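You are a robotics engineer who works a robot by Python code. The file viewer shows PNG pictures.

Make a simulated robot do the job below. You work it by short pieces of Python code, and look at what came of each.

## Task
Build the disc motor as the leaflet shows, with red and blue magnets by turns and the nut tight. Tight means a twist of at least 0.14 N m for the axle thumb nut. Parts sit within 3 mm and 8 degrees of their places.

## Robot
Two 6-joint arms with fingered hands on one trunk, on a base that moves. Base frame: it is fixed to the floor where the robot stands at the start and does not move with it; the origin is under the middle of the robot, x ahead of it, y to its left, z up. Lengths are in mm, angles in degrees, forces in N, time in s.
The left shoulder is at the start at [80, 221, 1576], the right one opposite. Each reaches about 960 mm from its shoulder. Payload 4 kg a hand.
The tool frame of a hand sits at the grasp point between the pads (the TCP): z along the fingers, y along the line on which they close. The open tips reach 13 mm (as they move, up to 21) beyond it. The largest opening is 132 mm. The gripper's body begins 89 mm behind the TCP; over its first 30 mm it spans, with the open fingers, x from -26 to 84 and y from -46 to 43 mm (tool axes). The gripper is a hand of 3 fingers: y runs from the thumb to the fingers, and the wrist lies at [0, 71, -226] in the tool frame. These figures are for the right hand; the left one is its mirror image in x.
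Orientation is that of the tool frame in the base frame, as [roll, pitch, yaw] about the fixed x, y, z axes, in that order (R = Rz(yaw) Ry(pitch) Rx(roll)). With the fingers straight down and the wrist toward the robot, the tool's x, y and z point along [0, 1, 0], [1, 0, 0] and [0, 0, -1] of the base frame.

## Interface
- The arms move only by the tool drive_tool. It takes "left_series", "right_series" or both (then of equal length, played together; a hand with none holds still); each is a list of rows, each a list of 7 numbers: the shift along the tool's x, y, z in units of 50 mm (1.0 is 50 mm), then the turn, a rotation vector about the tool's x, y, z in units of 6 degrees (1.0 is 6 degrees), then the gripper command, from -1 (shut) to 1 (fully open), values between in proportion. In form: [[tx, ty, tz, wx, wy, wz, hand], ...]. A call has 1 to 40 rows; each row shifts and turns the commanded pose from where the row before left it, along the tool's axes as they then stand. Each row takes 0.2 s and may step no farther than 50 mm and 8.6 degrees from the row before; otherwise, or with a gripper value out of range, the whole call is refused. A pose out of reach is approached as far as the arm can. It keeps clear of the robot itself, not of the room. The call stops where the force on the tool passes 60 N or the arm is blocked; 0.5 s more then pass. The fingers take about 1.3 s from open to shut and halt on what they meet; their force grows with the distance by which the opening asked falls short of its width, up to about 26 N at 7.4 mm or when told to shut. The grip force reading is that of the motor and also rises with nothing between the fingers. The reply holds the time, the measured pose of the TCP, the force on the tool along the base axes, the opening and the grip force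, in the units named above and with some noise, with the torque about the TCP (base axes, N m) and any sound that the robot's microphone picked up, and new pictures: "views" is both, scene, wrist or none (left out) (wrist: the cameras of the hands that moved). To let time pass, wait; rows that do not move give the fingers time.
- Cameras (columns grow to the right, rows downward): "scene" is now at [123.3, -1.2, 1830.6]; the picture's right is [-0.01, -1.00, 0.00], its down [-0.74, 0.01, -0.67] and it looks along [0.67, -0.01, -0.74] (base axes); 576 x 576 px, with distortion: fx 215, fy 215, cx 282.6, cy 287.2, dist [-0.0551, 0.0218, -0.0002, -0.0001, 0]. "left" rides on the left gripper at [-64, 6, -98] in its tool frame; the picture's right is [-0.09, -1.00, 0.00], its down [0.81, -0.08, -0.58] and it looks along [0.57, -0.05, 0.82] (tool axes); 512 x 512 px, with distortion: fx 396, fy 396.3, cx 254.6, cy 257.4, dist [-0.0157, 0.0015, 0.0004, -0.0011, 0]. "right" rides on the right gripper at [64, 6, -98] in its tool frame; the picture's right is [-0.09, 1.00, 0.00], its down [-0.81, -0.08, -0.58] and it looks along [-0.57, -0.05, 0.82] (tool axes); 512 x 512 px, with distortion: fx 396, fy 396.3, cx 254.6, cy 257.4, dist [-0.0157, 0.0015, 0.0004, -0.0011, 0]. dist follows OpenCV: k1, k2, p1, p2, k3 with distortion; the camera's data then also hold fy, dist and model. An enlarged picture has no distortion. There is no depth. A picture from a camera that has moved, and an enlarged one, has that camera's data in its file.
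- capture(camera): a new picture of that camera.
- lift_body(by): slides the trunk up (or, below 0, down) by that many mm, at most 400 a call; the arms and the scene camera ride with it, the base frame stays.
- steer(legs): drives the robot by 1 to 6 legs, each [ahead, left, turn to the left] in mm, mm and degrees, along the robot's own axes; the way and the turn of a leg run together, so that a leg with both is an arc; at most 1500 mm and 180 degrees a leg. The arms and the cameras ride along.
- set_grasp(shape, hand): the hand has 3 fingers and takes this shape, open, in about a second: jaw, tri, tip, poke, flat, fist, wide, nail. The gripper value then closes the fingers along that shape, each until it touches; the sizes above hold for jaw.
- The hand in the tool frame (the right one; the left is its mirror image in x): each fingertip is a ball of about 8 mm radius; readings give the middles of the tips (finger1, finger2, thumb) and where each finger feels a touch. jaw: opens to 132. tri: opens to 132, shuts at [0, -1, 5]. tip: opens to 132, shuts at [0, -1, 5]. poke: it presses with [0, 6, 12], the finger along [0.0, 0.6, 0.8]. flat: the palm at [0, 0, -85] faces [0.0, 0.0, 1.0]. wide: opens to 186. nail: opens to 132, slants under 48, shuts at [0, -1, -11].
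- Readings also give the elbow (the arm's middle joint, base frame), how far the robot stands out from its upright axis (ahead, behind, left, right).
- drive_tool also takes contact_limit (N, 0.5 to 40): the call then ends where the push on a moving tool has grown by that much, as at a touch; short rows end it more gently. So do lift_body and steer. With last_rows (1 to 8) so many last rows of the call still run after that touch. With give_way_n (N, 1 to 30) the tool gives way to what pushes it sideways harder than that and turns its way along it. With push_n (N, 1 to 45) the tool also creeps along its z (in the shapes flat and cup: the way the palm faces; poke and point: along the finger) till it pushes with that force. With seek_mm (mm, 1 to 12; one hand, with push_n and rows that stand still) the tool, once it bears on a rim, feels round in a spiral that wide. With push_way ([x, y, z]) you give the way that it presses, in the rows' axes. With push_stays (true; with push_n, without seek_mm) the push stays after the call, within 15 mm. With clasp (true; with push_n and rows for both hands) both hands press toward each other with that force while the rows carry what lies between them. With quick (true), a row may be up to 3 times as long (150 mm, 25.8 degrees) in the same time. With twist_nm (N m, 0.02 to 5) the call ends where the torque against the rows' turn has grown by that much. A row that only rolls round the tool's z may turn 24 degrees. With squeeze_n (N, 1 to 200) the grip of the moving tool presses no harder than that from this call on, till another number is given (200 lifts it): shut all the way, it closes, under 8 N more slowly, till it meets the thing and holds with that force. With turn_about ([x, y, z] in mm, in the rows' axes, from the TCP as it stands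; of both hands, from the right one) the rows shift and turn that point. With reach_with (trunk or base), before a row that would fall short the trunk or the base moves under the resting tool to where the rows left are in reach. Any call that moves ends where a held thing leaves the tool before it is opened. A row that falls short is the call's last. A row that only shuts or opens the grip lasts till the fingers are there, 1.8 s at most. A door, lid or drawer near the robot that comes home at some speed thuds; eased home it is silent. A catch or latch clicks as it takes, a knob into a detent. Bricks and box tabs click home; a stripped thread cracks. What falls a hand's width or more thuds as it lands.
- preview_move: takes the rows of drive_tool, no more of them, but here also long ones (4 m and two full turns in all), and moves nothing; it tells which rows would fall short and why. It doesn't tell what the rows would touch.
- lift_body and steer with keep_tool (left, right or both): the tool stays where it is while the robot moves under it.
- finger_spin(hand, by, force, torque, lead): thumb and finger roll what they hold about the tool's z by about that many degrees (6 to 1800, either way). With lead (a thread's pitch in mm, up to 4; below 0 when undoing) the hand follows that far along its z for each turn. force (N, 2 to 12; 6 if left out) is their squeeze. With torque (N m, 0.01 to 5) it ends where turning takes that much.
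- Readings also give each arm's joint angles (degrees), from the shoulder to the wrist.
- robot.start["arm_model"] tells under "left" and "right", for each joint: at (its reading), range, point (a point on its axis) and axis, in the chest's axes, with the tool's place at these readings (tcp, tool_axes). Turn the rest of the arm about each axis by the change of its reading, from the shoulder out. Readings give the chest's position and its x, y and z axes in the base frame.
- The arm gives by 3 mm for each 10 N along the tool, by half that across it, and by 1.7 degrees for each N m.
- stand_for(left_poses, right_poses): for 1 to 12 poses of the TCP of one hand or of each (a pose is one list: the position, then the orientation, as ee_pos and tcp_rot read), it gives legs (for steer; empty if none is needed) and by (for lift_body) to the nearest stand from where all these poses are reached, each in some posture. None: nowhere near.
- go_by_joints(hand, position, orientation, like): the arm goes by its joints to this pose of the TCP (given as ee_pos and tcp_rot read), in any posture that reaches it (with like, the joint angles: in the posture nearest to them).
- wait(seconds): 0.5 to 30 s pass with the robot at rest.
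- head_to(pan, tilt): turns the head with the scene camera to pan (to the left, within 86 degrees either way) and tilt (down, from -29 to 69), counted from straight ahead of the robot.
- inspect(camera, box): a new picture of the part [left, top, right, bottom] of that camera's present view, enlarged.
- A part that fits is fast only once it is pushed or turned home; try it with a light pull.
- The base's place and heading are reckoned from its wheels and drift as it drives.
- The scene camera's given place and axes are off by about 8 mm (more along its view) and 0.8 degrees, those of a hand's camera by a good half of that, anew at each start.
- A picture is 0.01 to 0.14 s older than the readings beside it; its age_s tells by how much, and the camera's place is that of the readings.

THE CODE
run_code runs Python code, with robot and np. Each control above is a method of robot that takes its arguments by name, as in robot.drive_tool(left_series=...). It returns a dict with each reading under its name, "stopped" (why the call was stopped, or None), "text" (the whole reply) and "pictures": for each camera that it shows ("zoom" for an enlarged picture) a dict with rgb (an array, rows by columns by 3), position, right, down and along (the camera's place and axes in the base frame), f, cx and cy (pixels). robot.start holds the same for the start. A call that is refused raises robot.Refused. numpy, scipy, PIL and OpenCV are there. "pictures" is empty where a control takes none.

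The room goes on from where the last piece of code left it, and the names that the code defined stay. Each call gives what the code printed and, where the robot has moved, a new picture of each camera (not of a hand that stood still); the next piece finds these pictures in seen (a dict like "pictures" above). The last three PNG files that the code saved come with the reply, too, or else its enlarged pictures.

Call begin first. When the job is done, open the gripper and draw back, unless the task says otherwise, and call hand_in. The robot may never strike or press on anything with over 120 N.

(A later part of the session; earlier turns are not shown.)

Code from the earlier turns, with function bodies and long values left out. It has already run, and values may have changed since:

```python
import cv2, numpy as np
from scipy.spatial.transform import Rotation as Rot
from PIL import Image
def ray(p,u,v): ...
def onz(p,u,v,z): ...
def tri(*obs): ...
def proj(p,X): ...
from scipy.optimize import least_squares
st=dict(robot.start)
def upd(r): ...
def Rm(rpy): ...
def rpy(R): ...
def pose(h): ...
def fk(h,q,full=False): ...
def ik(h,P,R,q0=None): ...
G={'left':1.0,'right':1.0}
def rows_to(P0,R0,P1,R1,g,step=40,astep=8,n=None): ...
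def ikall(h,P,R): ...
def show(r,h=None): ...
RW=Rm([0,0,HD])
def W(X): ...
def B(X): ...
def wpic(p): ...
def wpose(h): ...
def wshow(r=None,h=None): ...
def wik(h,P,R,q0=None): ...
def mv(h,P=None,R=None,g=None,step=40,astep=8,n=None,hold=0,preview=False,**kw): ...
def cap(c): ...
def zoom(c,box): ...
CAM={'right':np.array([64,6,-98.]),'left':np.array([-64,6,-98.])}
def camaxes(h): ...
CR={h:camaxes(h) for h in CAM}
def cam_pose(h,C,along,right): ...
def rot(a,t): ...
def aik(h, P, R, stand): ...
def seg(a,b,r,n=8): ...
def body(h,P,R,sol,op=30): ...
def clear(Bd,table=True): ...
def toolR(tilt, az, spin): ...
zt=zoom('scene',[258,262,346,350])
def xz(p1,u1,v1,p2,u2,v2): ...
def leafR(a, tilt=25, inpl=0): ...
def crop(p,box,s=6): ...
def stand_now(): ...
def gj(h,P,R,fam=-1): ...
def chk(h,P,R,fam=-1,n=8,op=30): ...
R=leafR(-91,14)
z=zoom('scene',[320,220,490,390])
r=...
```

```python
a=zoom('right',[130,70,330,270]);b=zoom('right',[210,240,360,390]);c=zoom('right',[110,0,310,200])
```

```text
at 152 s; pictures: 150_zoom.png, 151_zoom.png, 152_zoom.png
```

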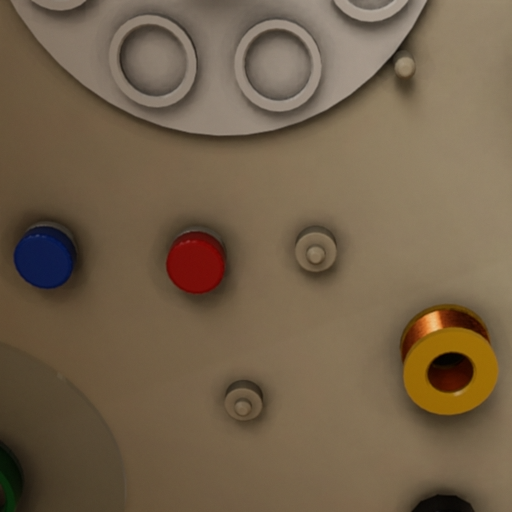

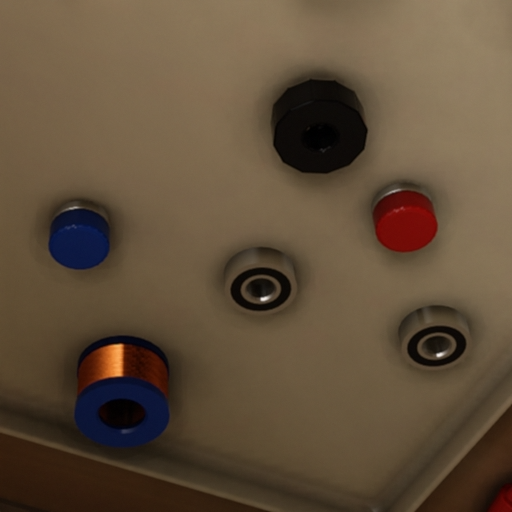

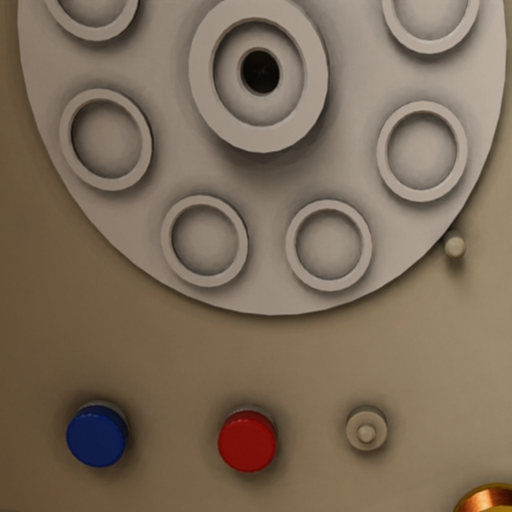

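```python
r=mv('left',[800,290,1260],Rm([95,0,90]));wshow(r,'left')
r=mv('right',[880,-400,1090]);
r=upd(robot.lift_body(by=-110));wshow(r)
def Rd(yaw): return Rm([180,0,yaw])
def capx(h):
    r=upd(robot.wait(seconds=0.5))
    p=cap(h);p['hand']=h;return p
views=[]
for P,yaw in[([880,-370,960],-150),([930,-420,930],-120),([860,-330,930],180),([830,-300,960],160),([950,-450,990],-110),([960,-330,930],-150),([900,-500,930],-125)]:
    c=chk('right',P,Rd(yaw))
    if None in c: print('skip',P,yaw,c);continue
    r=mv('right',P,Rd(yaw),g=1);views.append(capx('right'))
Image.fromarray(np.vstack([np.hstack([v['rgb'] for v in views[:3]]),np.hstack([v['rgb'] for v in views[-3:]])])).save('a.png')
print(len(views))
```

```text
stopped=None t=153.7
 left P [ 798.1  290.1 1260.9] rpy [94.8  0.  90.3] F [ 0.3 -0.4  0. ] M [0.0, 0.01, -0.01] w 131.8 gf 0.1 q [47, -9, 0, 141, 31, -96, -33]
stopped=None t=156.7
 left P [ 799.5  291.1 1151.8] rpy [94.7  0.  90.3] F [-0.1 -0.6  0.2] M [0.03, 0.01, -0.01] w 131.8 gf 0.1 q [47, -9, 0, 141, 31, -96, -33]
 right P [ 879.5 -402.5  980.8] rpy [-179.9    0.1 -150.1] F [ 0.1  0.2 -1. ] M [-0.01, 0.02, 0.0] w 84.6 gf 0.1 q [0, 14, 0, 107, -34, -97, -131]
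skip [830, -300, 960] 160 [None, None, None, None, None, None, None, None]
6
at 170 s; pictures: scene, right, left, a.png
```

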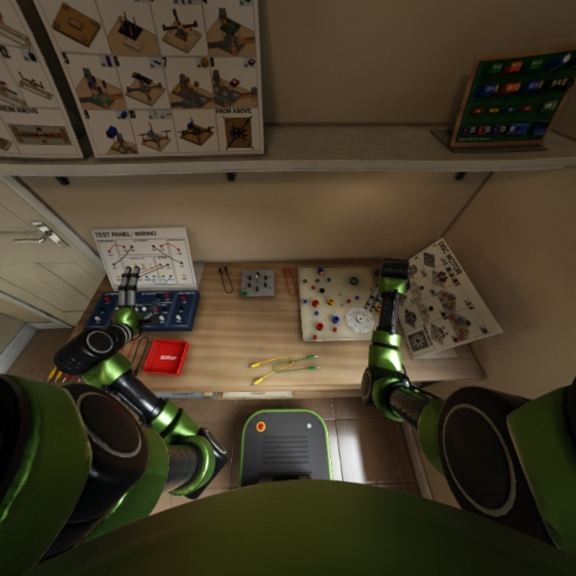

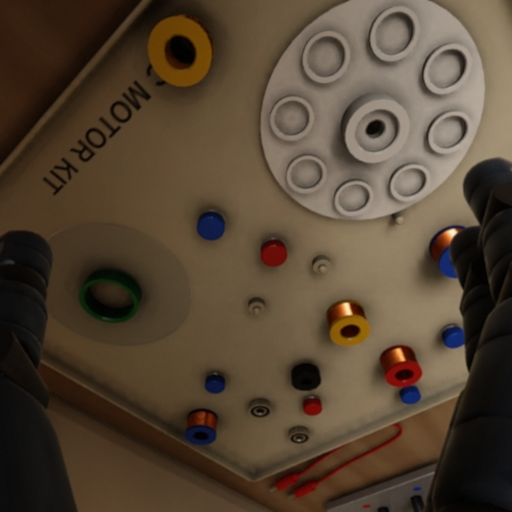

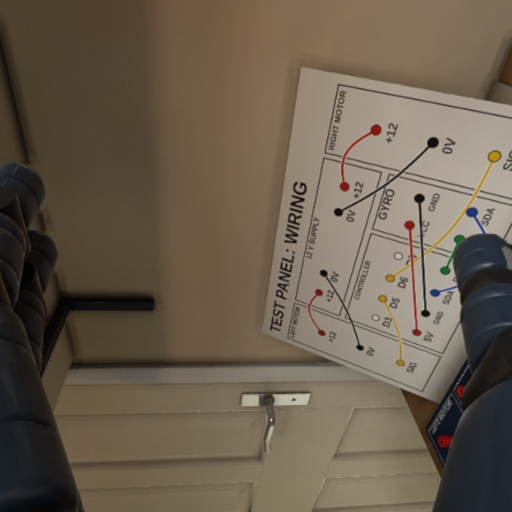

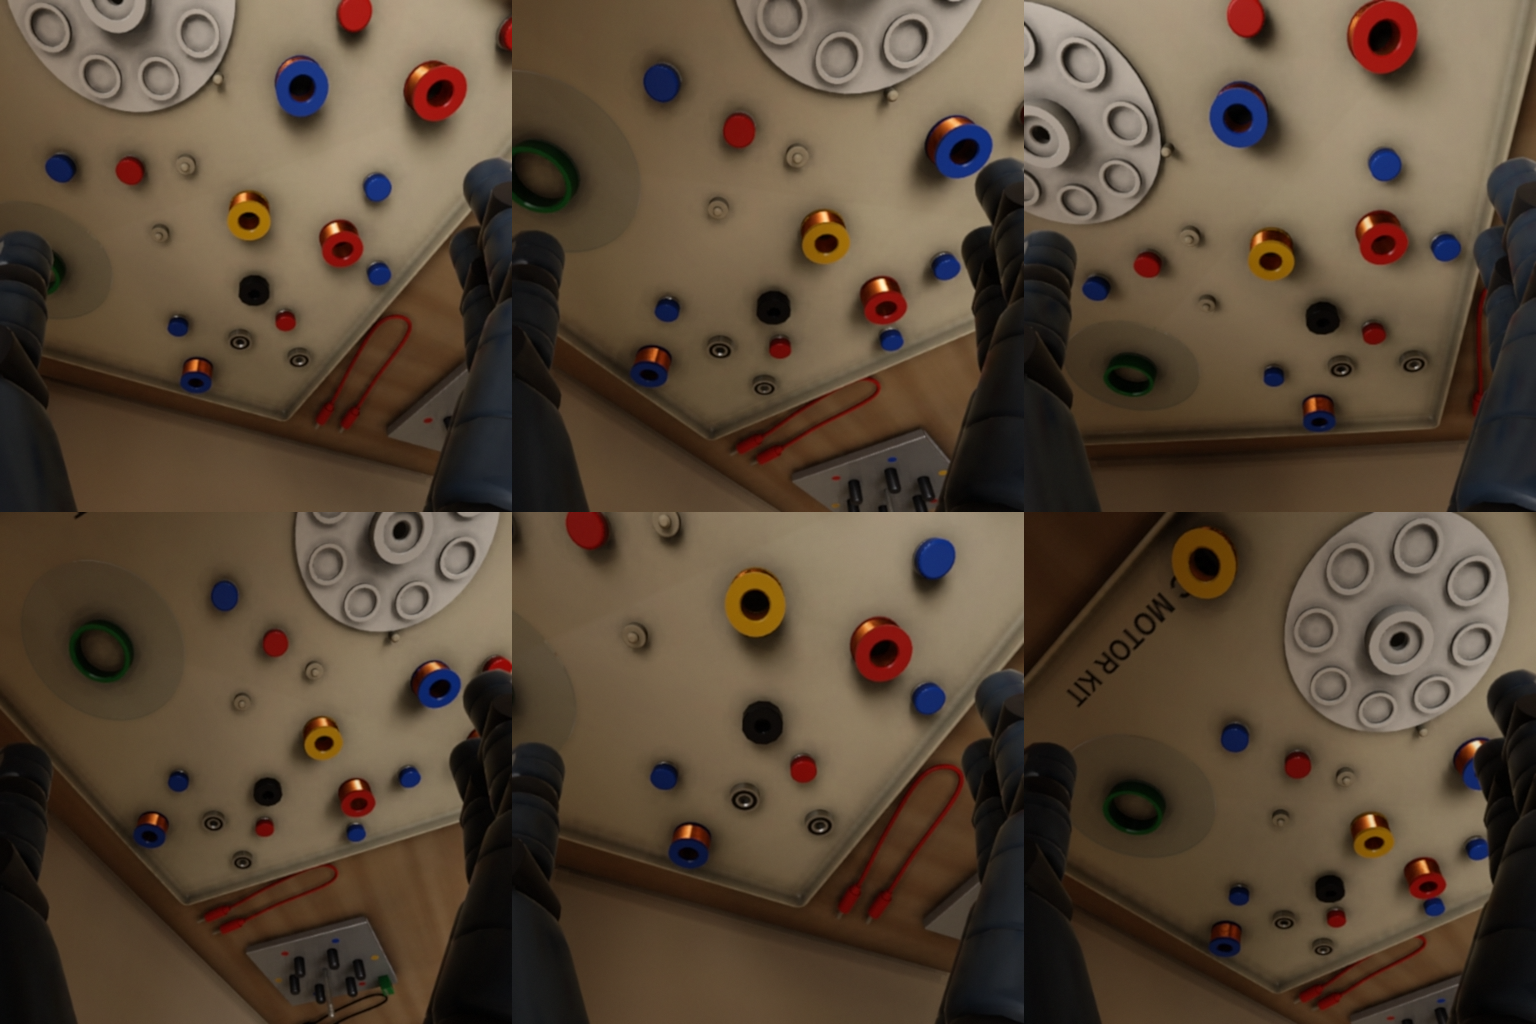

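```python
r=mv('right',[920,-350,990],Rd(-125))
r=gj('right',[950,-330,990],Rd(-40));wshow(r,'right')
for P,yaw in[([960,-350,950],-45),([980,-300,930],-10),([900,-330,930],0),([900,-380,930],-50),([1000,-430,950],-70)]:
    c=chk('right',P,Rd(yaw))
    if None in c: print('skip',P,yaw,c);continue
    r=mv('right',P,Rd(yaw),g=1);views.append(capx('right'))
print(len(views))
from scipy import ndimage as ndi
def score(rgb,col):
    f=rgb.astype(float)+3;s=f.sum(2);r_,g_,b_=f[...,0]/s,f[...,1]/s,f[...,2]/s
    if col=='r': return np.clip((r_-g_-0.22)/0.2,0,1)
    if col=='b': return np.clip((b_-r_+0.02)/0.25,0,1)
    if col=='y': return np.clip((g_-b_-0.2)/0.12,0,1)
def blob(p,uv,col,rad):
    s=score(p['rgb'],col);lab,n=ndi.label(s>0.5);H,Wd=s.shape
    u,v=int(round(uv[0])),int(round(uv[1]))
    if not(0<=u<Wd and 0<=v<H) or lab[v,u]==0: return None
    m=lab==lab[v,u];ys,xs=np.nonzero(m)
    if ys.min()<2 or xs.min()<2 or ys.max()>H-3 or xs.max()>Wd-3: return None
    a=m.sum()/(np.pi*rad*rad)
    if not 0.75<a<1.45: return None
    w=s*ndi.binary_dilation(m,iterations=2);yy,xx=np.mgrid[:H,:Wd]
    return np.array([(w*xx).sum(),(w*yy).sum()])/w.sum()
mag0={'r1':(129,188),'r2':(318,265),'r3':(222,422),'r4':(109,461),'b1':(222,145),'b2':(367,247),'b3':(77,266),'b4':(131,331)}
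MG={k:onz(zt,*v,815) for k,v in mag0.items()}
obs=[]
for i,p in enumerate(views):
    for k,X in MG.items():
        uv=proj(p,X)[0];d=(X-p['position'])@p['along'];best=None
        for du,dv in[(0,0),(6,0),(-6,0),(0,6),(0,-6),(10,10),(-10,10),(10,-10),(-10,-10)]:
            best=blob(p,uv+[du,dv],k[0],396*8.5/d)
            if best is not None:break
        if best is not None: obs.append((i,k,best))
print(len(obs))
for k in MG:
    o=[(views[i],*uv) for i,kk,uv in obs if kk==k]
    if len(o)>1: print(k,MG[k],tri(*o))
```

```text
stopped=None t=177.8
 right P [ 950.1 -330.6  990.7] rpy [180.    0.  -40.1] F [-0.6  0.9 -0.1] M [-0.05, -0.03, -0.03] w 132.2 gf 0.0 q [5, 24, 0, 94, 32, -92, 134]
11
61
r1 [1020.5 -270.4  815. ] (array([1026.2, -270.7,  812.8]), [1.6, 1.9, 1.5, 3.2, 1.8, 2.2, 2.4, 4.4, 2.0])
r2 [ 941.9 -429.1  815. ] (array([ 947. , -426.3,  812.2]), [1.9, 1.2, 1.9, 2.7, 2.1, 3.0, 2.5])
r3 [ 800.5 -344.4  815. ] (array([ 807.2, -337.2,  812.3]), [1.0, 0.7, 3.1, 0.7, 1.7])
r4 [ 768.7 -256.9  815. ] (array([ 773.9, -250.4,  812.4]), [0.9, 0.5, 2.4, 0.8, 0.5])
b1 [1066.  -352.6  815. ] (array([1071.1, -353.2,  812.8]), [1.0, 1.8, 1.4, 2.2, 0.5, 1.5, 3.1])
b2 [ 959.3 -471.7  815. ] (array([ 964.1, -469. ,  812.9]), [1.5, 1.2, 1.9, 2.6, 1.8, 3.0])
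b3 [ 942.1 -227.5  815. ] (array([ 949.5, -227.4,  813.8]), [2.0, 2.2, 1.7, 3.9, 2.8, 2.3, 1.7, 3.1, 4.9, 1.9, 1.5])
b4 [ 880.6 -273.   815. ] (array([ 888.6, -270.7,  813.2]), [2.4, 2.3, 1.8, 3.5, 2.8, 2.8, 1.8, 3.3, 5.0, 2.0, 1.4])
at 187 s; pictures: scene, right
```

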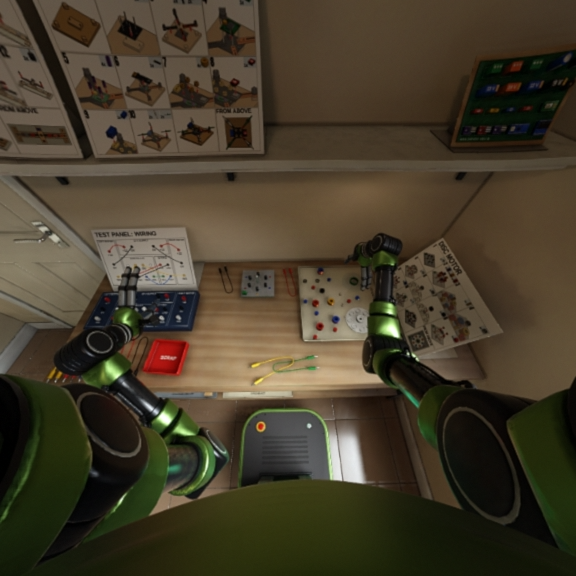

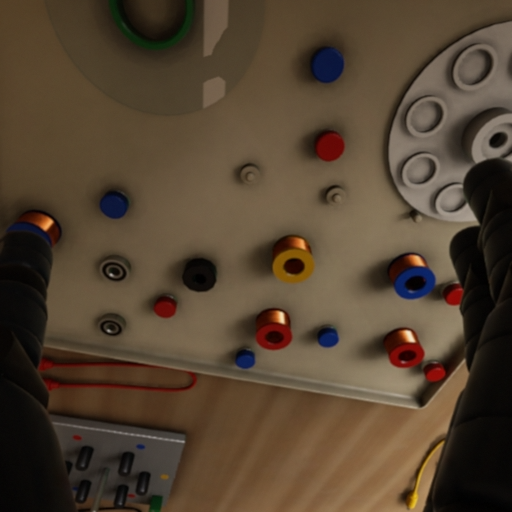

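```python
CAL={'right':np.zeros(6),'left':np.zeros(6)}
def corr(p,c):
    p=dict(p);A=np.stack([p['right'],p['down'],p['along']],1)
    p['position']=np.array(p['position'])+A@c[:3];A=A@Rot.from_rotvec(np.radians(c[3:6])).as_matrix()
    p['right'],p['down'],p['along']=A.T;return p
keys=list(MG)
def res(x):
    ps=[corr(p,x[:6]) for p in views];X=dict(zip(keys,x[6:].reshape(-1,3)))
    return np.concatenate([proj(ps[i],X[k])[0]-uv for i,k,uv in obs]+[x[:3]/10])
s=least_squares(res,np.r_[np.zeros(6),np.concatenate([MG[k] for k in keys])],loss='soft_l1')
print(np.round(s.x[:6],2).tolist(),np.sqrt(np.mean(s.fun**2)))
cov=np.linalg.inv(s.jac.T@s.jac)*np.mean(s.fun**2);print(np.round(np.sqrt(np.diag(cov))[:9],2).tolist())
for k,X in zip(keys,s.x[6:].reshape(-1,3)):print(k,X)
f=s.fun[:-3].reshape(-1,2)
for i in range(len(views)):
    m=[j for j,o in enumerate(obs) if o[0]==i];print(i,f[m].mean(0),f[m].std(0))
print({k:np.array(v).tolist() for k,v in robot.capture(camera='right')['pictures']['right'].items() if k!='rgb'})
```

```text
[0.19, -3.13, 0.23, 0.44, 0.3, 0.51] 1.0269939514036746
[1.12, 5.91, 8.43, 0.2, 0.21, 0.16, 0.55, 0.54, 10.37]
r1 [1026.7 -269.2  803.6]
r2 [ 944.6 -428.   804.5]
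r3 [ 806.1 -339.7  806.3]
r4 [ 772.1 -250.9  804.6]
b1 [1071.2 -353.3  803.8]
b2 [ 961.4 -470.7  804.7]
b3 [ 949.1 -224.8  804.7]
b4 [ 886.3 -269.   804.8]
0 [ 0.9 -0.6] [0.4 0.2]
1 [-1.4  1.9] [0.4 0.2]
2 [-1.   0.5] [0.4 0.7]
3 [ 1.8 -0.5] [0.3 0.6]
4 [ 0.3 -0.3] [0.3 0.2]
5 [0.2 0.1] [0.5 0.2]
6 [-0.2  1.3] [0.4 0.5]
7 [ 0.4 -0.1] [0.3 0.5]
8 [-0.2 -0.8] [0.1 0.4]
9 [0.9 0.8] [0.3 0.4]
10 [-0.7 -1.5] [0.5 0.6]
{'position': [1845.0, -299.5, 1049.1], 'right': [-0.2929, -0.9561, 0.0015], 'down': [-0.7849, 0.2414, 0.5707], 'along': [-0.546, 0.1659, -0.8212], 'f': 396.0, 'cx': 254.6, 'cy': 257.4, 'fy': 396.3, 'dist': [-0.0157, 0.0015, 0.0004, -0.0011, 0.0], 'model': 'radial', 'age_s': 0.015}
at 187 s; pictures: none, as the robot has not moved
```

```python
np.set_printoptions(precision=2)
L=[]
for i in range(8):
    if i>=4: r=upd(robot.wait(seconds=0.5))
    p=cap('right');uv=blob(p,(329,146),'r',15)
    A=np.stack([p['right'],p['down'],p['along']],1)
    print(p['position'],rpy(A),uv,wpose('right')[0],rpy(wpose('right')[1]),st['right_joint angles'],st['chest position'])
```

```text
[1011.19 -490.94 1049.1 ] [ 145.2    -0.09 -165.23] [328.77 145.54] [ 994.55 -429.37  950.  ] [179.9  -0.4 -70. ] [11.6, 27.0, 0.0, 82.1, 20.4, -74.5, 148.5] [1167.8, -689.6, 1418.5]
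[1011.19 -490.94 1049.1 ] [ 145.2    -0.09 -165.23] [328.78 145.51] [ 994.55 -429.37  950.  ] [179.9  -0.4 -70. ] [11.6, 27.0, 0.0, 82.1, 20.4, -74.5, 148.5] [1167.8, -689.6, 1418.5]
[1011.19 -490.94 1049.1 ] [ 145.2    -0.09 -165.23] [328.78 145.51] [ 994.55 -429.37  950.  ] [179.9  -0.4 -70. ] [11.6, 27.0, 0.0, 82.1, 20.4, -74.5, 148.5] [1167.8, -689.6, 1418.5]
[1011.19 -490.94 1049.1 ] [ 145.2    -0.09 -165.23] [328.79 145.53] [ 994.55 -429.37  950.  ] [179.9  -0.4 -70. ] [11.6, 27.0, 0.0, 82.1, 20.4, -74.5, 148.5] [1167.8, -689.6, 1418.5]
[1011.05 -490.91 1049.  ] [ 145.2    -0.09 -165.22] [328.53 145.42] [ 994.41 -429.34  950.  ] [179.9  -0.4 -70. ] [11.6, 27.0, 0.0, 82.1, 20.4, -74.5, 148.5] [1167.7, -689.6, 1418.5]
[1011.05 -490.91 1049.1 ] [ 145.2    -0.09 -165.22] [328.55 145.44] [ 994.41 -429.34  950.  ] [179.9  -0.4 -70. ] [11.6, 27.0, 0.0, 82.1, 20.4, -74.5, 148.5] [1167.7, -689.6, 1418.5]
[1011.11 -490.99 1049.1 ] [ 145.2    -0.09 -165.22] [328.53 145.43] [ 994.41 -429.34  950.  ] [179.9  -0.4 -70. ] [11.6, 27.0, 0.0, 82.1, 20.4, -74.5, 148.5] [1167.7, -689.6, 1418.5]
[1011.05 -490.91 1049.1 ] [ 145.2    -0.09 -165.22] [328.55 145.45] [ 994.41 -429.34  950.  ] [179.9  -0.4 -70. ] [11.6, 27.0, 0.0, 82.1, 20.4, -74.5, 148.5] [1167.7, -689.6, 1418.5]
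at 189 s; pictures: scene
```

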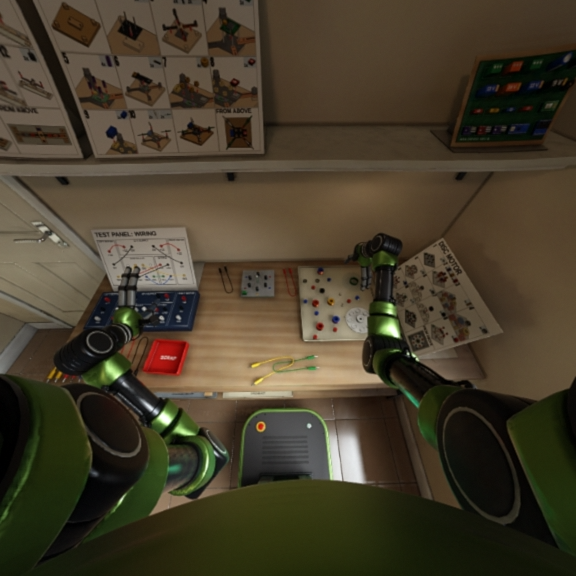

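```python
np.set_printoptions(precision=1)
C0=np.array([930,-340,812.])
for yaw,rx,ry,dist in[(-50,0,-30,170),(-50,25,-20,170),(-50,-20,-25,170),(-40,0,15,150),(-40,25,10,160),(-40,-20,5,160)]:
    R=Rd(yaw)@Rm([rx,ry,0]);al=R@CR['right'][:,2]
    P=C0-al*(dist+110)-R@CAM['right']
    if P[2]<925: P=P-al*(925-P[2])/(-al[2])
    c=chk('right',P,R,n=3)
    if None in c or P[1]<-520: print('skip',P,c);continue
    r=mv('right',P,R);views.append(capx('right'));print(P,wpose('right')[0])
MG={k:np.r_[X[:2],812.5] for k,X in zip(keys,s.x[6:].reshape(-1,3))}
def detect(views):
  obs=[]
  for i,p in enumerate(views):
    for k,X in MG.items():
        d=(X-p['position'])@p['along']
        if d<50: continue
        uv=proj(p,X)[0];best=None
        for du,dv in[(0,0),(6,0),(-6,0),(0,6),(0,-6),(10,10),(-10,10),(10,-10),(-10,-10)]:
            best=blob(p,uv+[du,dv],k[0],396*8.5/d)
            if best is not None:break
        if best is not None: obs.append((i,k,best))
  return obs
obs=detect(views)
s=least_squares(res,np.r_[np.zeros(6),np.concatenate([MG[k] for k in keys])],loss='soft_l1')
print(np.round(s.x[:6],2).tolist(),np.sqrt(np.mean(s.fun**2)))
cov=np.linalg.inv(s.jac.T@s.jac)*np.mean(s.fun**2);print(np.round(np.sqrt(np.diag(cov))[:9],2).tolist())
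for k,X in zip(keys,s.x[6:].reshape(-1,3)):print(k,X)
f=s.fun[:-3].reshape(-1,2)
for i in range(len(views)):
    m=[j for j,o in enumerate(obs) if o[0]==i];print(i,len(m),f[m].mean(0),f[m].std(0))
```

```text
skip [1079.9 -541.9  925. ] [[58, 33, -76, 137], None, None]
skip [ 980.7 -547.7  925. ] [[76, 38, -75, 137], [64, 54, -78, 124], [42, 67, -82, 108]]
skip [1108.6 -466.4  925. ] [[52, 26, -76, 139], None, None]
[ 965.  -379.6  944.8] [ 968.7 -378.3  944.2]
[ 945.7 -430.9  933.9] [ 945.6 -430.9  933.7]
[1013.2 -365.2  937.8] [1014.7 -365.5  938.4]
[0.16, -0.92, -3.4, 0.28, 0.36, 0.4] 0.9636677726354644
[0.8, 0.82, 0.69, 0.15, 0.15, 0.12, 0.37, 0.45, 0.71]
r1 [1026.3 -269.1  809.1]
r2 [ 944.6 -427.3  809.5]
r3 [ 805.6 -339.7  811.1]
r4 [ 772.2 -251.3  809.8]
b1 [1071.4 -352.4  808.9]
b2 [ 961.8 -470.4  809.3]
b3 [ 948.8 -225.   809.9]
b4 [ 886.3 -269.2  810. ]
0 6 [ 0.9 -0.7] [0.4 0.3]
1 6 [-1.5  2.2] [0.3 0.3]
2 6 [-1.   0.4] [0.6 0.5]
3 6 [ 1.6 -0.4] [0.3 0.6]
4 4 [ 0.6 -0.3] [0.2 0.5]
5 6 [-0.1  0.3] [0.6 0.3]
6 6 [-0.4  1.4] [0.3 0.7]
7 5 [0.1 0. ] [0.2 0.4]
8 4 [-0.6 -1. ] [0.2 0.4]
9 4 [0.7 0.6] [0.2 0.3]
10 7 [-0.9 -1.3] [0.3 0.4]
11 7 [ 1.  -0.1] [0.4 0.3]
12 7 [-0.   0.8] [0.3 0.5]
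13 8 [ 0.1 -0.7] [0.1 0.3]
at 196 s; pictures: scene, right
```

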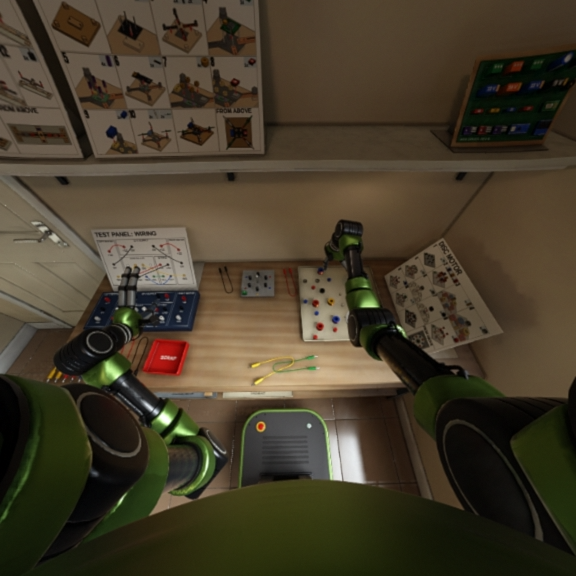

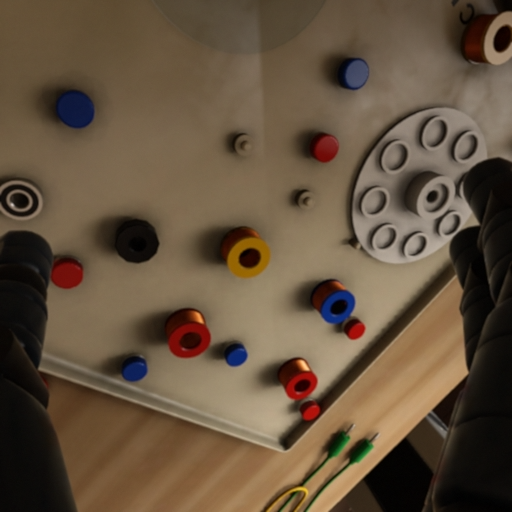

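```python
CAL['right']=s.x[:6].copy();MAG={k:X.copy() for k,X in zip(keys,s.x[6:].reshape(-1,3))}
def cap(c,raw=False):
    p=wpic(robot.capture(camera=c)['pictures'][c])
    return p if raw or c=='scene' else corr(p,CAL[c])
def zoom(c,box,raw=False):
    p=wpic(robot.inspect(camera=c,box=[int(round(b)) for b in box])['pictures']['zoom'])
    return p if raw or c=='scene' else corr(p,CAL[c])
r=mv('right',[900,-400,985],Rd(-40))
r=mv('left',[860,100,1100],Rm([130,0,80]),step=30);wshow(r,'left')
print([x[0] for x in aik('left',np.array([900,20,970.]),Rd(-10),stand_now())])
print(chk('left',[900,20,970.],Rd(-10)))
```

```text
stopped=None t=198.3
 left P [ 835.2  179.8 1119.3] rpy [114.5  -1.   84.7] F [ 0.9  0.1 -0.5] M [0.02, -0.01, -0.01] w 131.8 gf 0.0 q [21, -3, 0, 142, 11, -115, -19]
[array([-16.7,  23.3,   0. ,  90.6, 136.3, 112.6,  79. ]), array([ -16.7,   23.3,    0. ,   90.6,  -43.7, -112.6, -101. ])]
[None, None, None, None, None, None, None, [91, -44, -113, -101]]
at 198 s; pictures: scene, right, left
```

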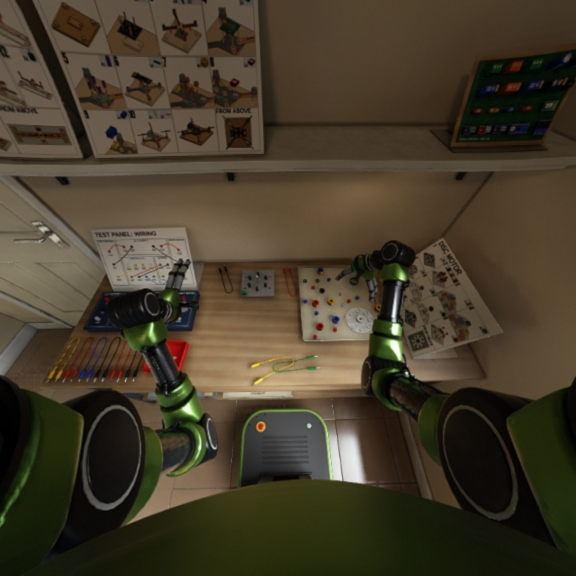

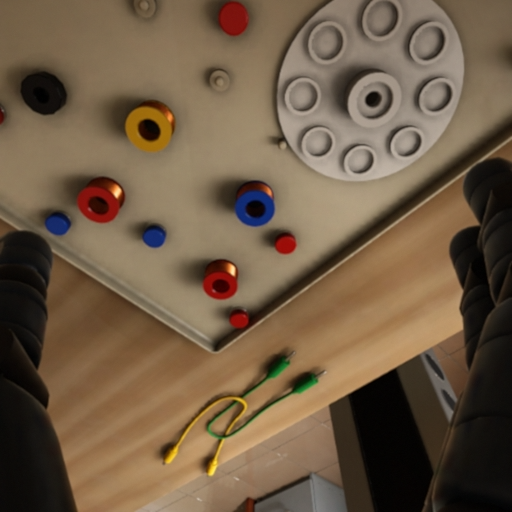

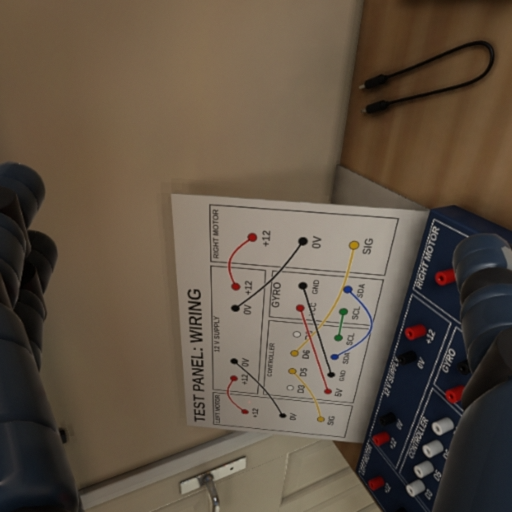

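```python
def mv(h,P=None,R=None,g=None,step=40,astep=8,n=None,hold=0,preview=False,fix=0,**kw):
    P0,R0=wpose(h)
    P=P0 if P is None else np.array(P,float); R=R0 if R is None else R
    if g is not None and not preview: G[h]=g
    rows=rows_to(P0,R0,P,R,G[h],step,astep,n)+[[0,0,0,0,0,0,G[h]]]*hold
    if preview: return robot.preview_move(**{h+'_series':rows[:40]})['text']
    for i in range(0,len(rows),40):
        r=upd(robot.drive_tool(**{h+'_series':rows[i:i+40]},**kw))
        if r['stopped']: print('STOP',r['stopped'][:110]);return r
    e=np.linalg.norm(wpose(h)[0]-P)
    if e>10 and 'push_n' not in kw: print('SHORT by',round(e,1),r['text'][:200]);raise RuntimeError('fell short')
    for i in range(fix):
        P0,R0=wpose(h)
        if np.linalg.norm(P0-P)<0.4 and np.degrees(Rot.from_matrix(R0.T@R).magnitude())<0.3: break
        r=upd(robot.drive_tool(**{h+'_series':rows_to(P0,R0,P,R,G[h],n=1)+[[0,0,0,0,0,0,G[h]]]}))
    return r
r=gj('left',[920,40,980],Rd(-35));wshow(r,'left')
lv=[]
for P,R in[([930,10,930],Rd(0)),([960,70,920],Rd(-40)),([1000,110,930],Rd(-65)),([940,30,900],Rd(-15)@Rm([0,15,0])),([930,0,920],Rd(-15)@Rm([20,0,0]))]:
    c=chk('left',P,R,n=4)
    if None in c: print('skip',P,c);continue
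    r=mv('left',P,R);r=upd(robot.wait(seconds=0.5));lv.append(cap('left',True))
Image.fromarray(np.hstack([v['rgb'] for v in lv[:3]])).save('a.png');print(len(lv))
```

```text
stopped=None t=201.5
 left P [921.3  39.1 978.5] rpy [-179.9    0.1  -34.9] F [0.4 0.6 0.8] M [-0.01, 0.0, 0.01] w 131.8 gf 0.0 q [-14, 21, 0, 97, -38, -99, -123]
5
at 213 s; pictures: scene, left, a.png
```

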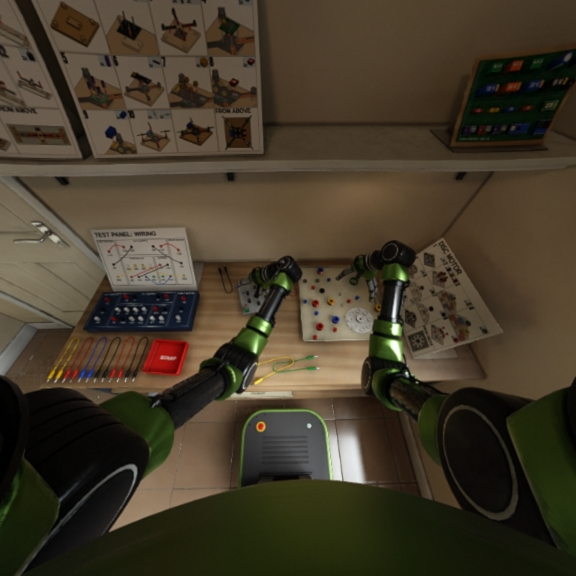

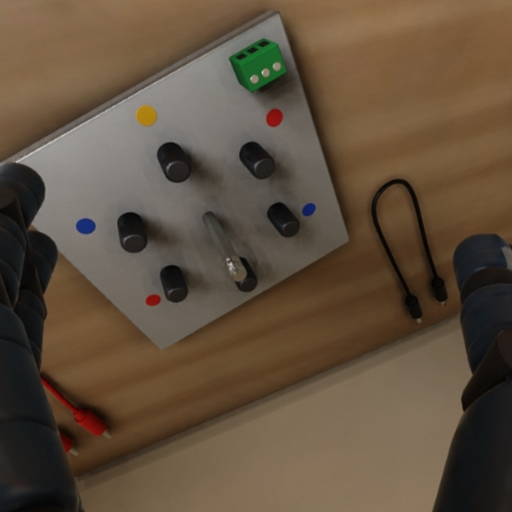

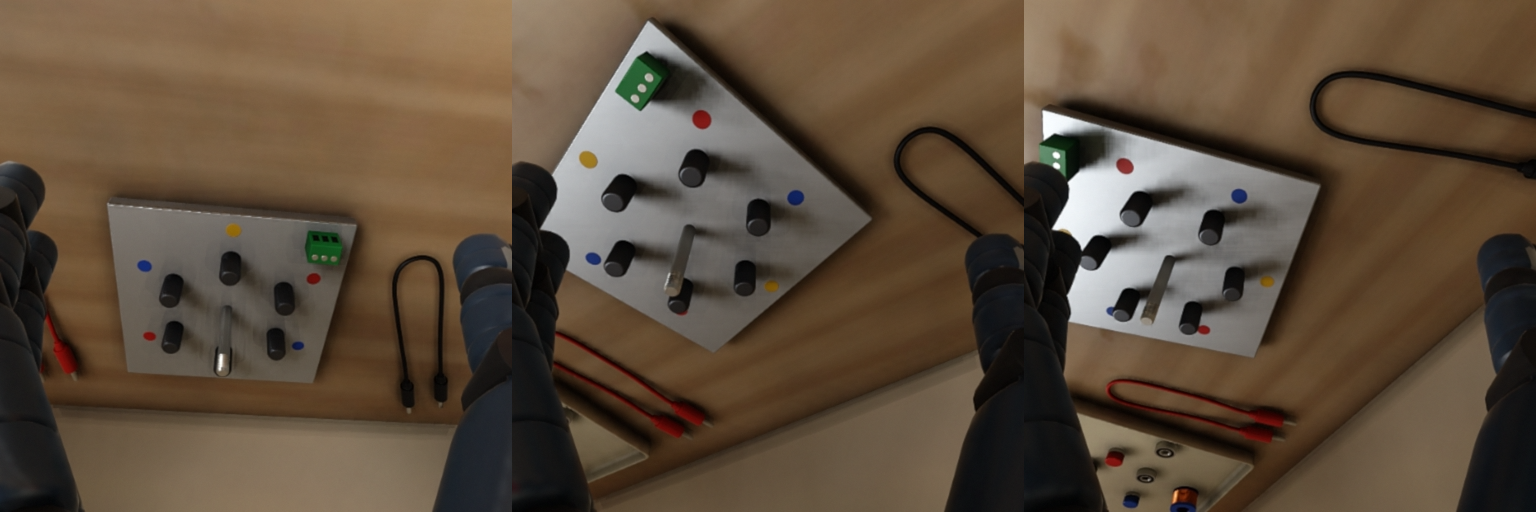

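```python
DOT={0:'y',60:'b',120:'r',180:'y',240:'b',300:'r'}
def dotX(pl,a,rad=None,dz=0):
    rad=pl[4] if rad is None else rad;t=np.radians(a+pl[3]);return np.array([pl[0]+rad*np.cos(t),pl[1]+rad*np.sin(t),pl[2]+dz])
def blobs(p,col,amin=25):
    f=p['rgb'].astype(float)+3;s_=f.sum(2);r_,g_,b_=f[...,0]/s_,f[...,1]/s_,f[...,2]/s_
    sc={'r':np.clip((r_-g_-0.08)/0.2,0,1)*(np.abs(g_-b_)<0.07),'b':np.clip((b_-r_-0.05)/0.2,0,1),'y':np.clip((g_-b_-0.1)/0.16,0,1)}[col]
    lab,n=ndi.label(sc>0.5);out=[];yy,xx=np.mgrid[:sc.shape[0],:sc.shape[1]]
    for i,sl in enumerate(ndi.find_objects(lab)):
        m=lab[sl]==i+1
        if m.sum()<amin or m.sum()>6000: continue
        out.append((np.array([xx[sl][m].mean(),yy[sl][m].mean()]),m.sum()))
    return out
def find_dots(p,pl,tol=25):
    o={};bl={c:blobs(p,c) for c in'rby'}
    for a,c in DOT.items():
        X=dotX(pl,a);uv=proj(p,X)[0];t=np.linspace(0,2*np.pi,24,endpoint=False)
        A=cv2.contourArea(proj(p,X+4.3*np.c_[np.cos(t),np.sin(t),0*t]).astype(np.float32))
        cand=[(np.linalg.norm(b-uv),b,ar/A) for b,ar in bl[c] if 0.8<ar/A<1.45]
        if cand:
            d,b,ar=min(cand,key=lambda x:x[0])
            if d<tol:o[a]=b
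    return o
PL=np.array([1060,0,810,0,68.])
lo=[(i,a,uv) for i,p in enumerate(lv) for a,uv in find_dots(p,PL).items()];print(len(lo),[(i,a) for i,a,_ in lo])
def resl(x):
    ps=[corr(p,x[:6]) for p in lv]
    return np.concatenate([proj(ps[i],dotX(x[6:],a))[0]-uv for i,a,uv in lo]+[x[:3]/3,x[3:6]/0.5])
sl=least_squares(resl,np.r_[np.zeros(6),PL],loss='soft_l1');print(np.round(sl.x,2).tolist(),np.sqrt(np.mean(sl.fun**2)))
CAL['left']=sl.x[:6].copy();PL=sl.x[6:].copy();PL_HOME=PL.copy()
zz=zoom('left',[90,110,330,350])
zz2=zoom('left',[150,130,290,310])
```

```text
5 [(0, 60), (0, 120), (0, 180), (0, 240), (0, 300)]
[0.0, -0.0, -0.0, 0.14, 0.11, 0.08, 1068.38, 0.5, 803.71, -0.37, 69.76] 0.18203329670574178
at 213 s; pictures: 237_zoom.png, 238_zoom.png
```

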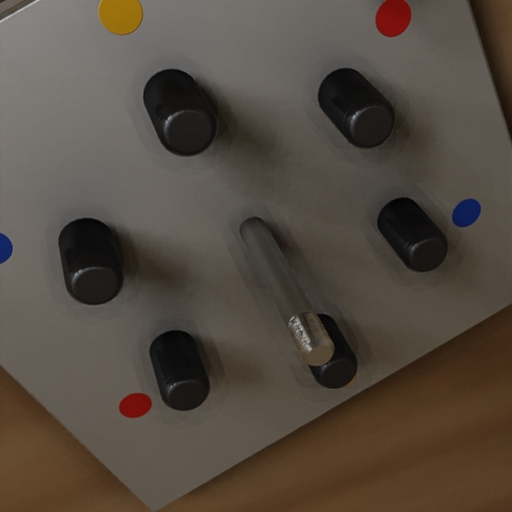

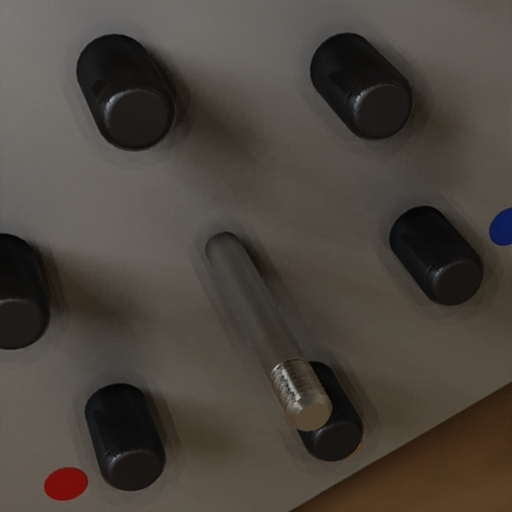

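```python
def find_dots(p,pl,tol=25,lo_=0.8,hi_=1.25,dbg=False):
    o={};bl={c:blobs(p,c) for c in'rby'}
    for a,c in DOT.items():
        X=dotX(pl,a);uv=proj(p,X)[0];t=np.linspace(0,2*np.pi,24,endpoint=False)
        A=cv2.contourArea(proj(p,X+5*np.c_[np.cos(t),np.sin(t),0*t]).astype(np.float32))
        cand=[(np.linalg.norm(b-uv),b,ar/A) for b,ar in bl[c] if lo_<ar/A<hi_]
        if cand:
            d,b,ar=min(cand,key=lambda x:x[0])
            if dbg:print(a,round(d,1),round(ar,2))
            if d<tol:o[a]=b
    return o
PL=np.array([1062,0,810,0,68.])
lo=[(i,a,uv) for i,p in enumerate(lv) for a,uv in find_dots(p,PL,lo_=0.82,hi_=1.4).items()];print(len(lo),[(i,a) for i,a,_ in lo])
sl=least_squares(resl,np.r_[np.zeros(6),PL],loss='soft_l1');print(np.round(sl.x,2).tolist(),np.sqrt(np.mean(sl.fun**2)))
CAL['left']=sl.x[:6].copy();PL=sl.x[6:].copy();PL_HOME=PL.copy()
def circ(c,r,n=72):
    t=np.linspace(0,2*np.pi,n,endpoint=False);return np.array(c,float)+r*np.c_[np.cos(t),np.sin(t),0*t]
def over(p,circles,s=2,col=(0,255,0)):
    im=cv2.resize(p['rgb'],None,fx=s,fy=s,interpolation=cv2.INTER_CUBIC).copy()
    im=(255*(im/255.)**0.7).astype(np.uint8)
    for c in circles:
        uv=(proj(p,circ(c[0],c[1]))+0.5)*s-0.5
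        cv2.polylines(im,[np.round(uv*16).astype(np.int32)],True,c[2] if len(c)>2 else col,1,cv2.LINE_AA,4)
    return im
zz=zoom('left',[90,110,330,350])
ps=[corr(p,CAL['left']) for p in lv]
print('post180 top',tri((zz,190,130),(ps[1],615-512,200),(ps[2],1092-1024,259),(ps[0],230,275)))
print('axle top',tri((zz,319,354),(ps[1],672-512,290),(ps[2],1147-1024,319),(ps[0],222,369)))
cs=[(dotX(PL,a),5) for a in DOT]+[(dotX(PL,a,40),6.5) for a in DOT]+[(dotX(PL,a,40,22),5) for a in DOT]+[(dotX(PL,0,0,0),4),(dotX(PL,0,0,62),3)]
Image.fromarray(over(zz,cs)).save('a.png')
```

```text
4 [(0, 120), (0, 180), (0, 240), (0, 300)]
[0.0, 0.0, 0.0, 0.12, 0.1, 0.07, 1901.36, -5.51, -111.66, -0.32, 352.84] 0.18436344240264246
post180 top (array([946.5,   2.3, 863.8]), [21.6, 12.8, 12.1, 34.7])
axle top (array([984.8,   5.9, 890.2]), [14.0, 11.7, 10.4, 31.1])
at 213 s; pictures: a.png
```

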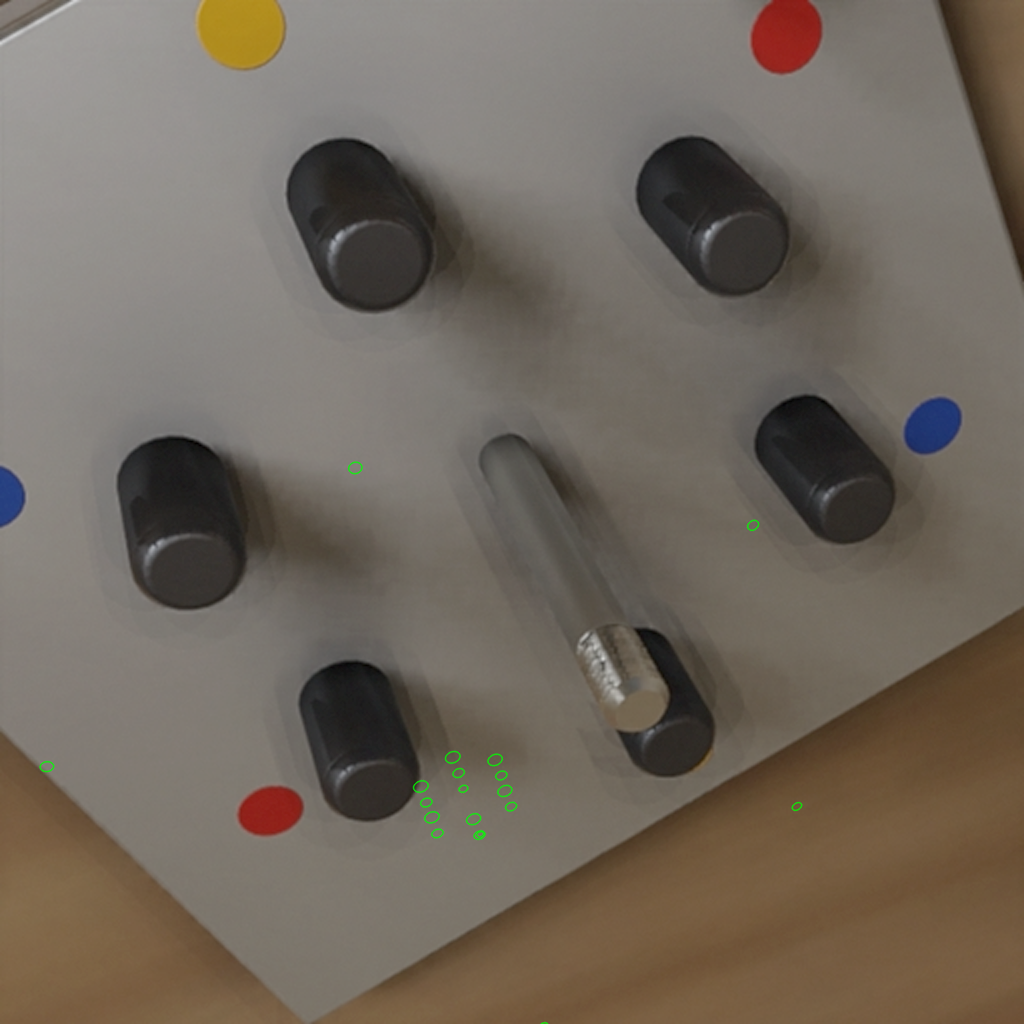

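```python
CAL['left']=np.zeros(6)
man=[{180:(233,231),240:(144,265),120:(313,279),60:(298,345),300:(149,336)},
     {180:(588-512,160),120:(701-512,119),60:(796-512,198),0:(771-512,286),240:(593-512,258)},
     {120:(1124-1024,166),60:(1239-1024,196),0:(1267-1024,282),300:(1203-1024,330)},None,
     {180:(147,116),120:(274,117),60:(309,209),240:(85,226),300:(153,300)}]
for p,m in zip(lv,man):
    print(p['position'],p['along'],p['age_s'])
    if m: print({a:onz(p,*uv,810)[:2].round(1).tolist() for a,uv in m.items()})
wshow(None,'left')
zs=zoom('scene',[200,240,320,360])
Image.fromarray(np.hstack([lv[3]['rgb'],lv[4]['rgb']])).save('a.png')
```

```text
[ 863.1    2.  1029.5] [ 0.6  0.1 -0.8] 0.018
{180: [996.4, 0.6], 240: [1029.0, -58.5], 120: [1030.6, 59.0], 60: [1097.9, 58.8], 300: [1098.2, -59.3]}
[ 906.9  107.8 1017.6] [ 0.5 -0.3 -0.8] 0.019
{180: [919.4, -18.5], 120: [937.7, 46.6], 60: [1003.9, 62.9], 0: [1050.4, 13.7], 240: [965.8, -67.4]}
[ 968.3  165.  1027.1] [ 0.3 -0.5 -0.8] 0.021
{120: [936.5, 44.0], 60: [1002.6, 60.4], 0: [1049.8, 11.0], 300: [1030.5, -55.0]}
[852.4  44.2 976.8] [ 0.7 -0.1 -0.6] 0.023
[ 857.   -22.1 1011.5] [ 0.6  0.2 -0.7] 0.024
{180: [921.2, -14.9], 120: [939.6, 50.2], 60: [1006.4, 66.8], 240: [968.4, -65.1], 300: [1035.5, -48.7]}

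 left P [929.9   0.  920.7] rpy [-160.    -0.3  -14.8] F [-0.6 -0.1 -0.7] M [-0.02, -0.01, 0.02] w 131.8 gf 0.1 q [-26, 26, 0, 72, -61, -104, -91]
at 213 s; pictures: a.png
```

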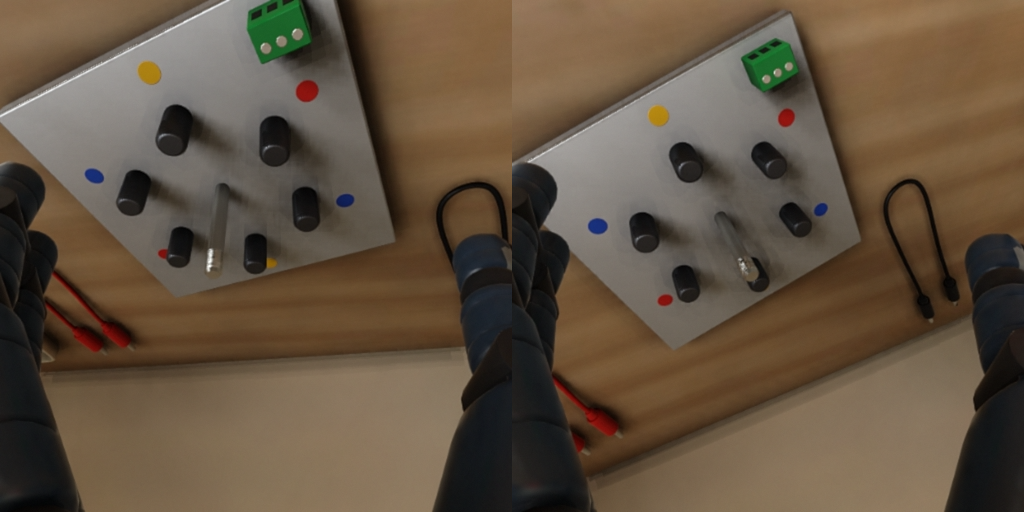

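```python
PL_HOME=np.array([1064,0,810,0,68.])
PL=np.array([986,-1,810,13.7,68.])
lo=[(i,a,uv) for i,p in enumerate(lv) if i>0 for a,uv in find_dots(p,PL,lo_=0.8,hi_=1.4).items()];print(len(lo),[(i,a) for i,a,_ in lo])
sl=least_squares(resl,np.r_[np.zeros(6),PL],loss='soft_l1');print(np.round(sl.x,2).tolist(),np.sqrt(np.mean(sl.fun**2)))
CAL['left']=sl.x[:6].copy();PL=sl.x[6:].copy()
zz=zoom('left',[90,110,330,350])
ps=[corr(p,CAL['left']) for p in lv]
print('post180 top',tri((zz,190,130),(ps[1],615-512,200),(ps[2],1092-1024,259)))
print('axle top',tri((zz,319,354),(ps[1],672-512,290),(ps[2],1147-1024,319),(ps[3],213,269)))
cs=[(dotX(PL,a),5) for a in DOT]+[(dotX(PL,a,40),6.5) for a in DOT]+[(dotX(PL,a,40,22),5) for a in DOT]+[(dotX(PL,0,0,0),4),(dotX(PL,0,0,62),3)]
Image.fromarray(over(zz,cs)).save('a.png')
zs=zoom('scene',[170,230,410,410]);Image.fromarray(zs['rgb']).save('b.png')
print(robot.wait(seconds=0.5)['text'])
```

```text
17 [(1, 0), (1, 60), (1, 120), (1, 240), (2, 0), (2, 60), (2, 300), (3, 0), (3, 60), (3, 120), (3, 180), (3, 240), (4, 60), (4, 120), (4, 180), (4, 240), (4, 300)]
[-0.97, 0.91, 3.75, 0.34, -0.0, 0.25, 982.73, -0.03, 814.64, 13.73, 65.25] 0.7611201201152293
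post180 top (array([941.9,  -9.5, 832.9]), [1.0, 0.9, 0.5])
axle top (array([983.2,   0.2, 870. ]), [1.9, 0.4, 0.2, 1.6])
clock: 213.2
left_ee_pos: [1384.6, -109.8, 921.0]
left_tcp_rot: [-160.0, -0.3, 43.4]
left_ft_force: [0.3, -0.4, 0.1]
left_mean force: [-0.41, 0.01, 0.14]
left_moment: [-0.02, 0.03, 0.03]
left_grip_width: 131.8
left_finger_force: 0.0
left_shape: jaw
left_fingertips: [[-11.8, 73.6, 5.4], [12.9, 74.0, 5.2], [0.2, -75.6, 3.4]]
left_joint angles: [-25.8, 26.1, 0.0, 72.3, -61.1, -103.7, -91.4]
left_elbow: [1190.7, -400.2, 1097.3]
right_ee_pos: [1710.5, -343.3, 985.5]
right_tcp_rot: [179.7, -0.2, 18.3]
right_ft_force: [-1.0, 0.1, 0.2]
right_mean force: [-0.29, 0.04, 0.09]
right_moment: [-0.01, 0.01, -0.02]
right_grip_width: 132.2
right_finger_force: 0.0
right_shape: jaw
right_fingertips: [[12.8, 74.0, 5.0], [-12.4, 73.9, 6.1], [0.1, -75.3, 4.4]]
right_joint angles: [13.4, 18.2, 0.0, 101.9, 35.4, -97.9, 128.2]
right_elbow: [1502.5, -635.7, 1075.1]
trunk travel left (down, up): [-671.0, 169.0]
robot x, y, heading: [1164.5, -693.0, 57.9]
stands out: [655.0, 290.0, 315.0, 388.0]
chest position: [1168.0, -687.7, 1419.4]
chest axes: [[0.532, 0.8467, -0.0028], [-0.8467, 0.532, 0.0008], [0.0022, 0.002, 1.0]]
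head pan, tilt: [0.0, 55.0]
at 213 s; pictures: scene, a.png, b.png
```

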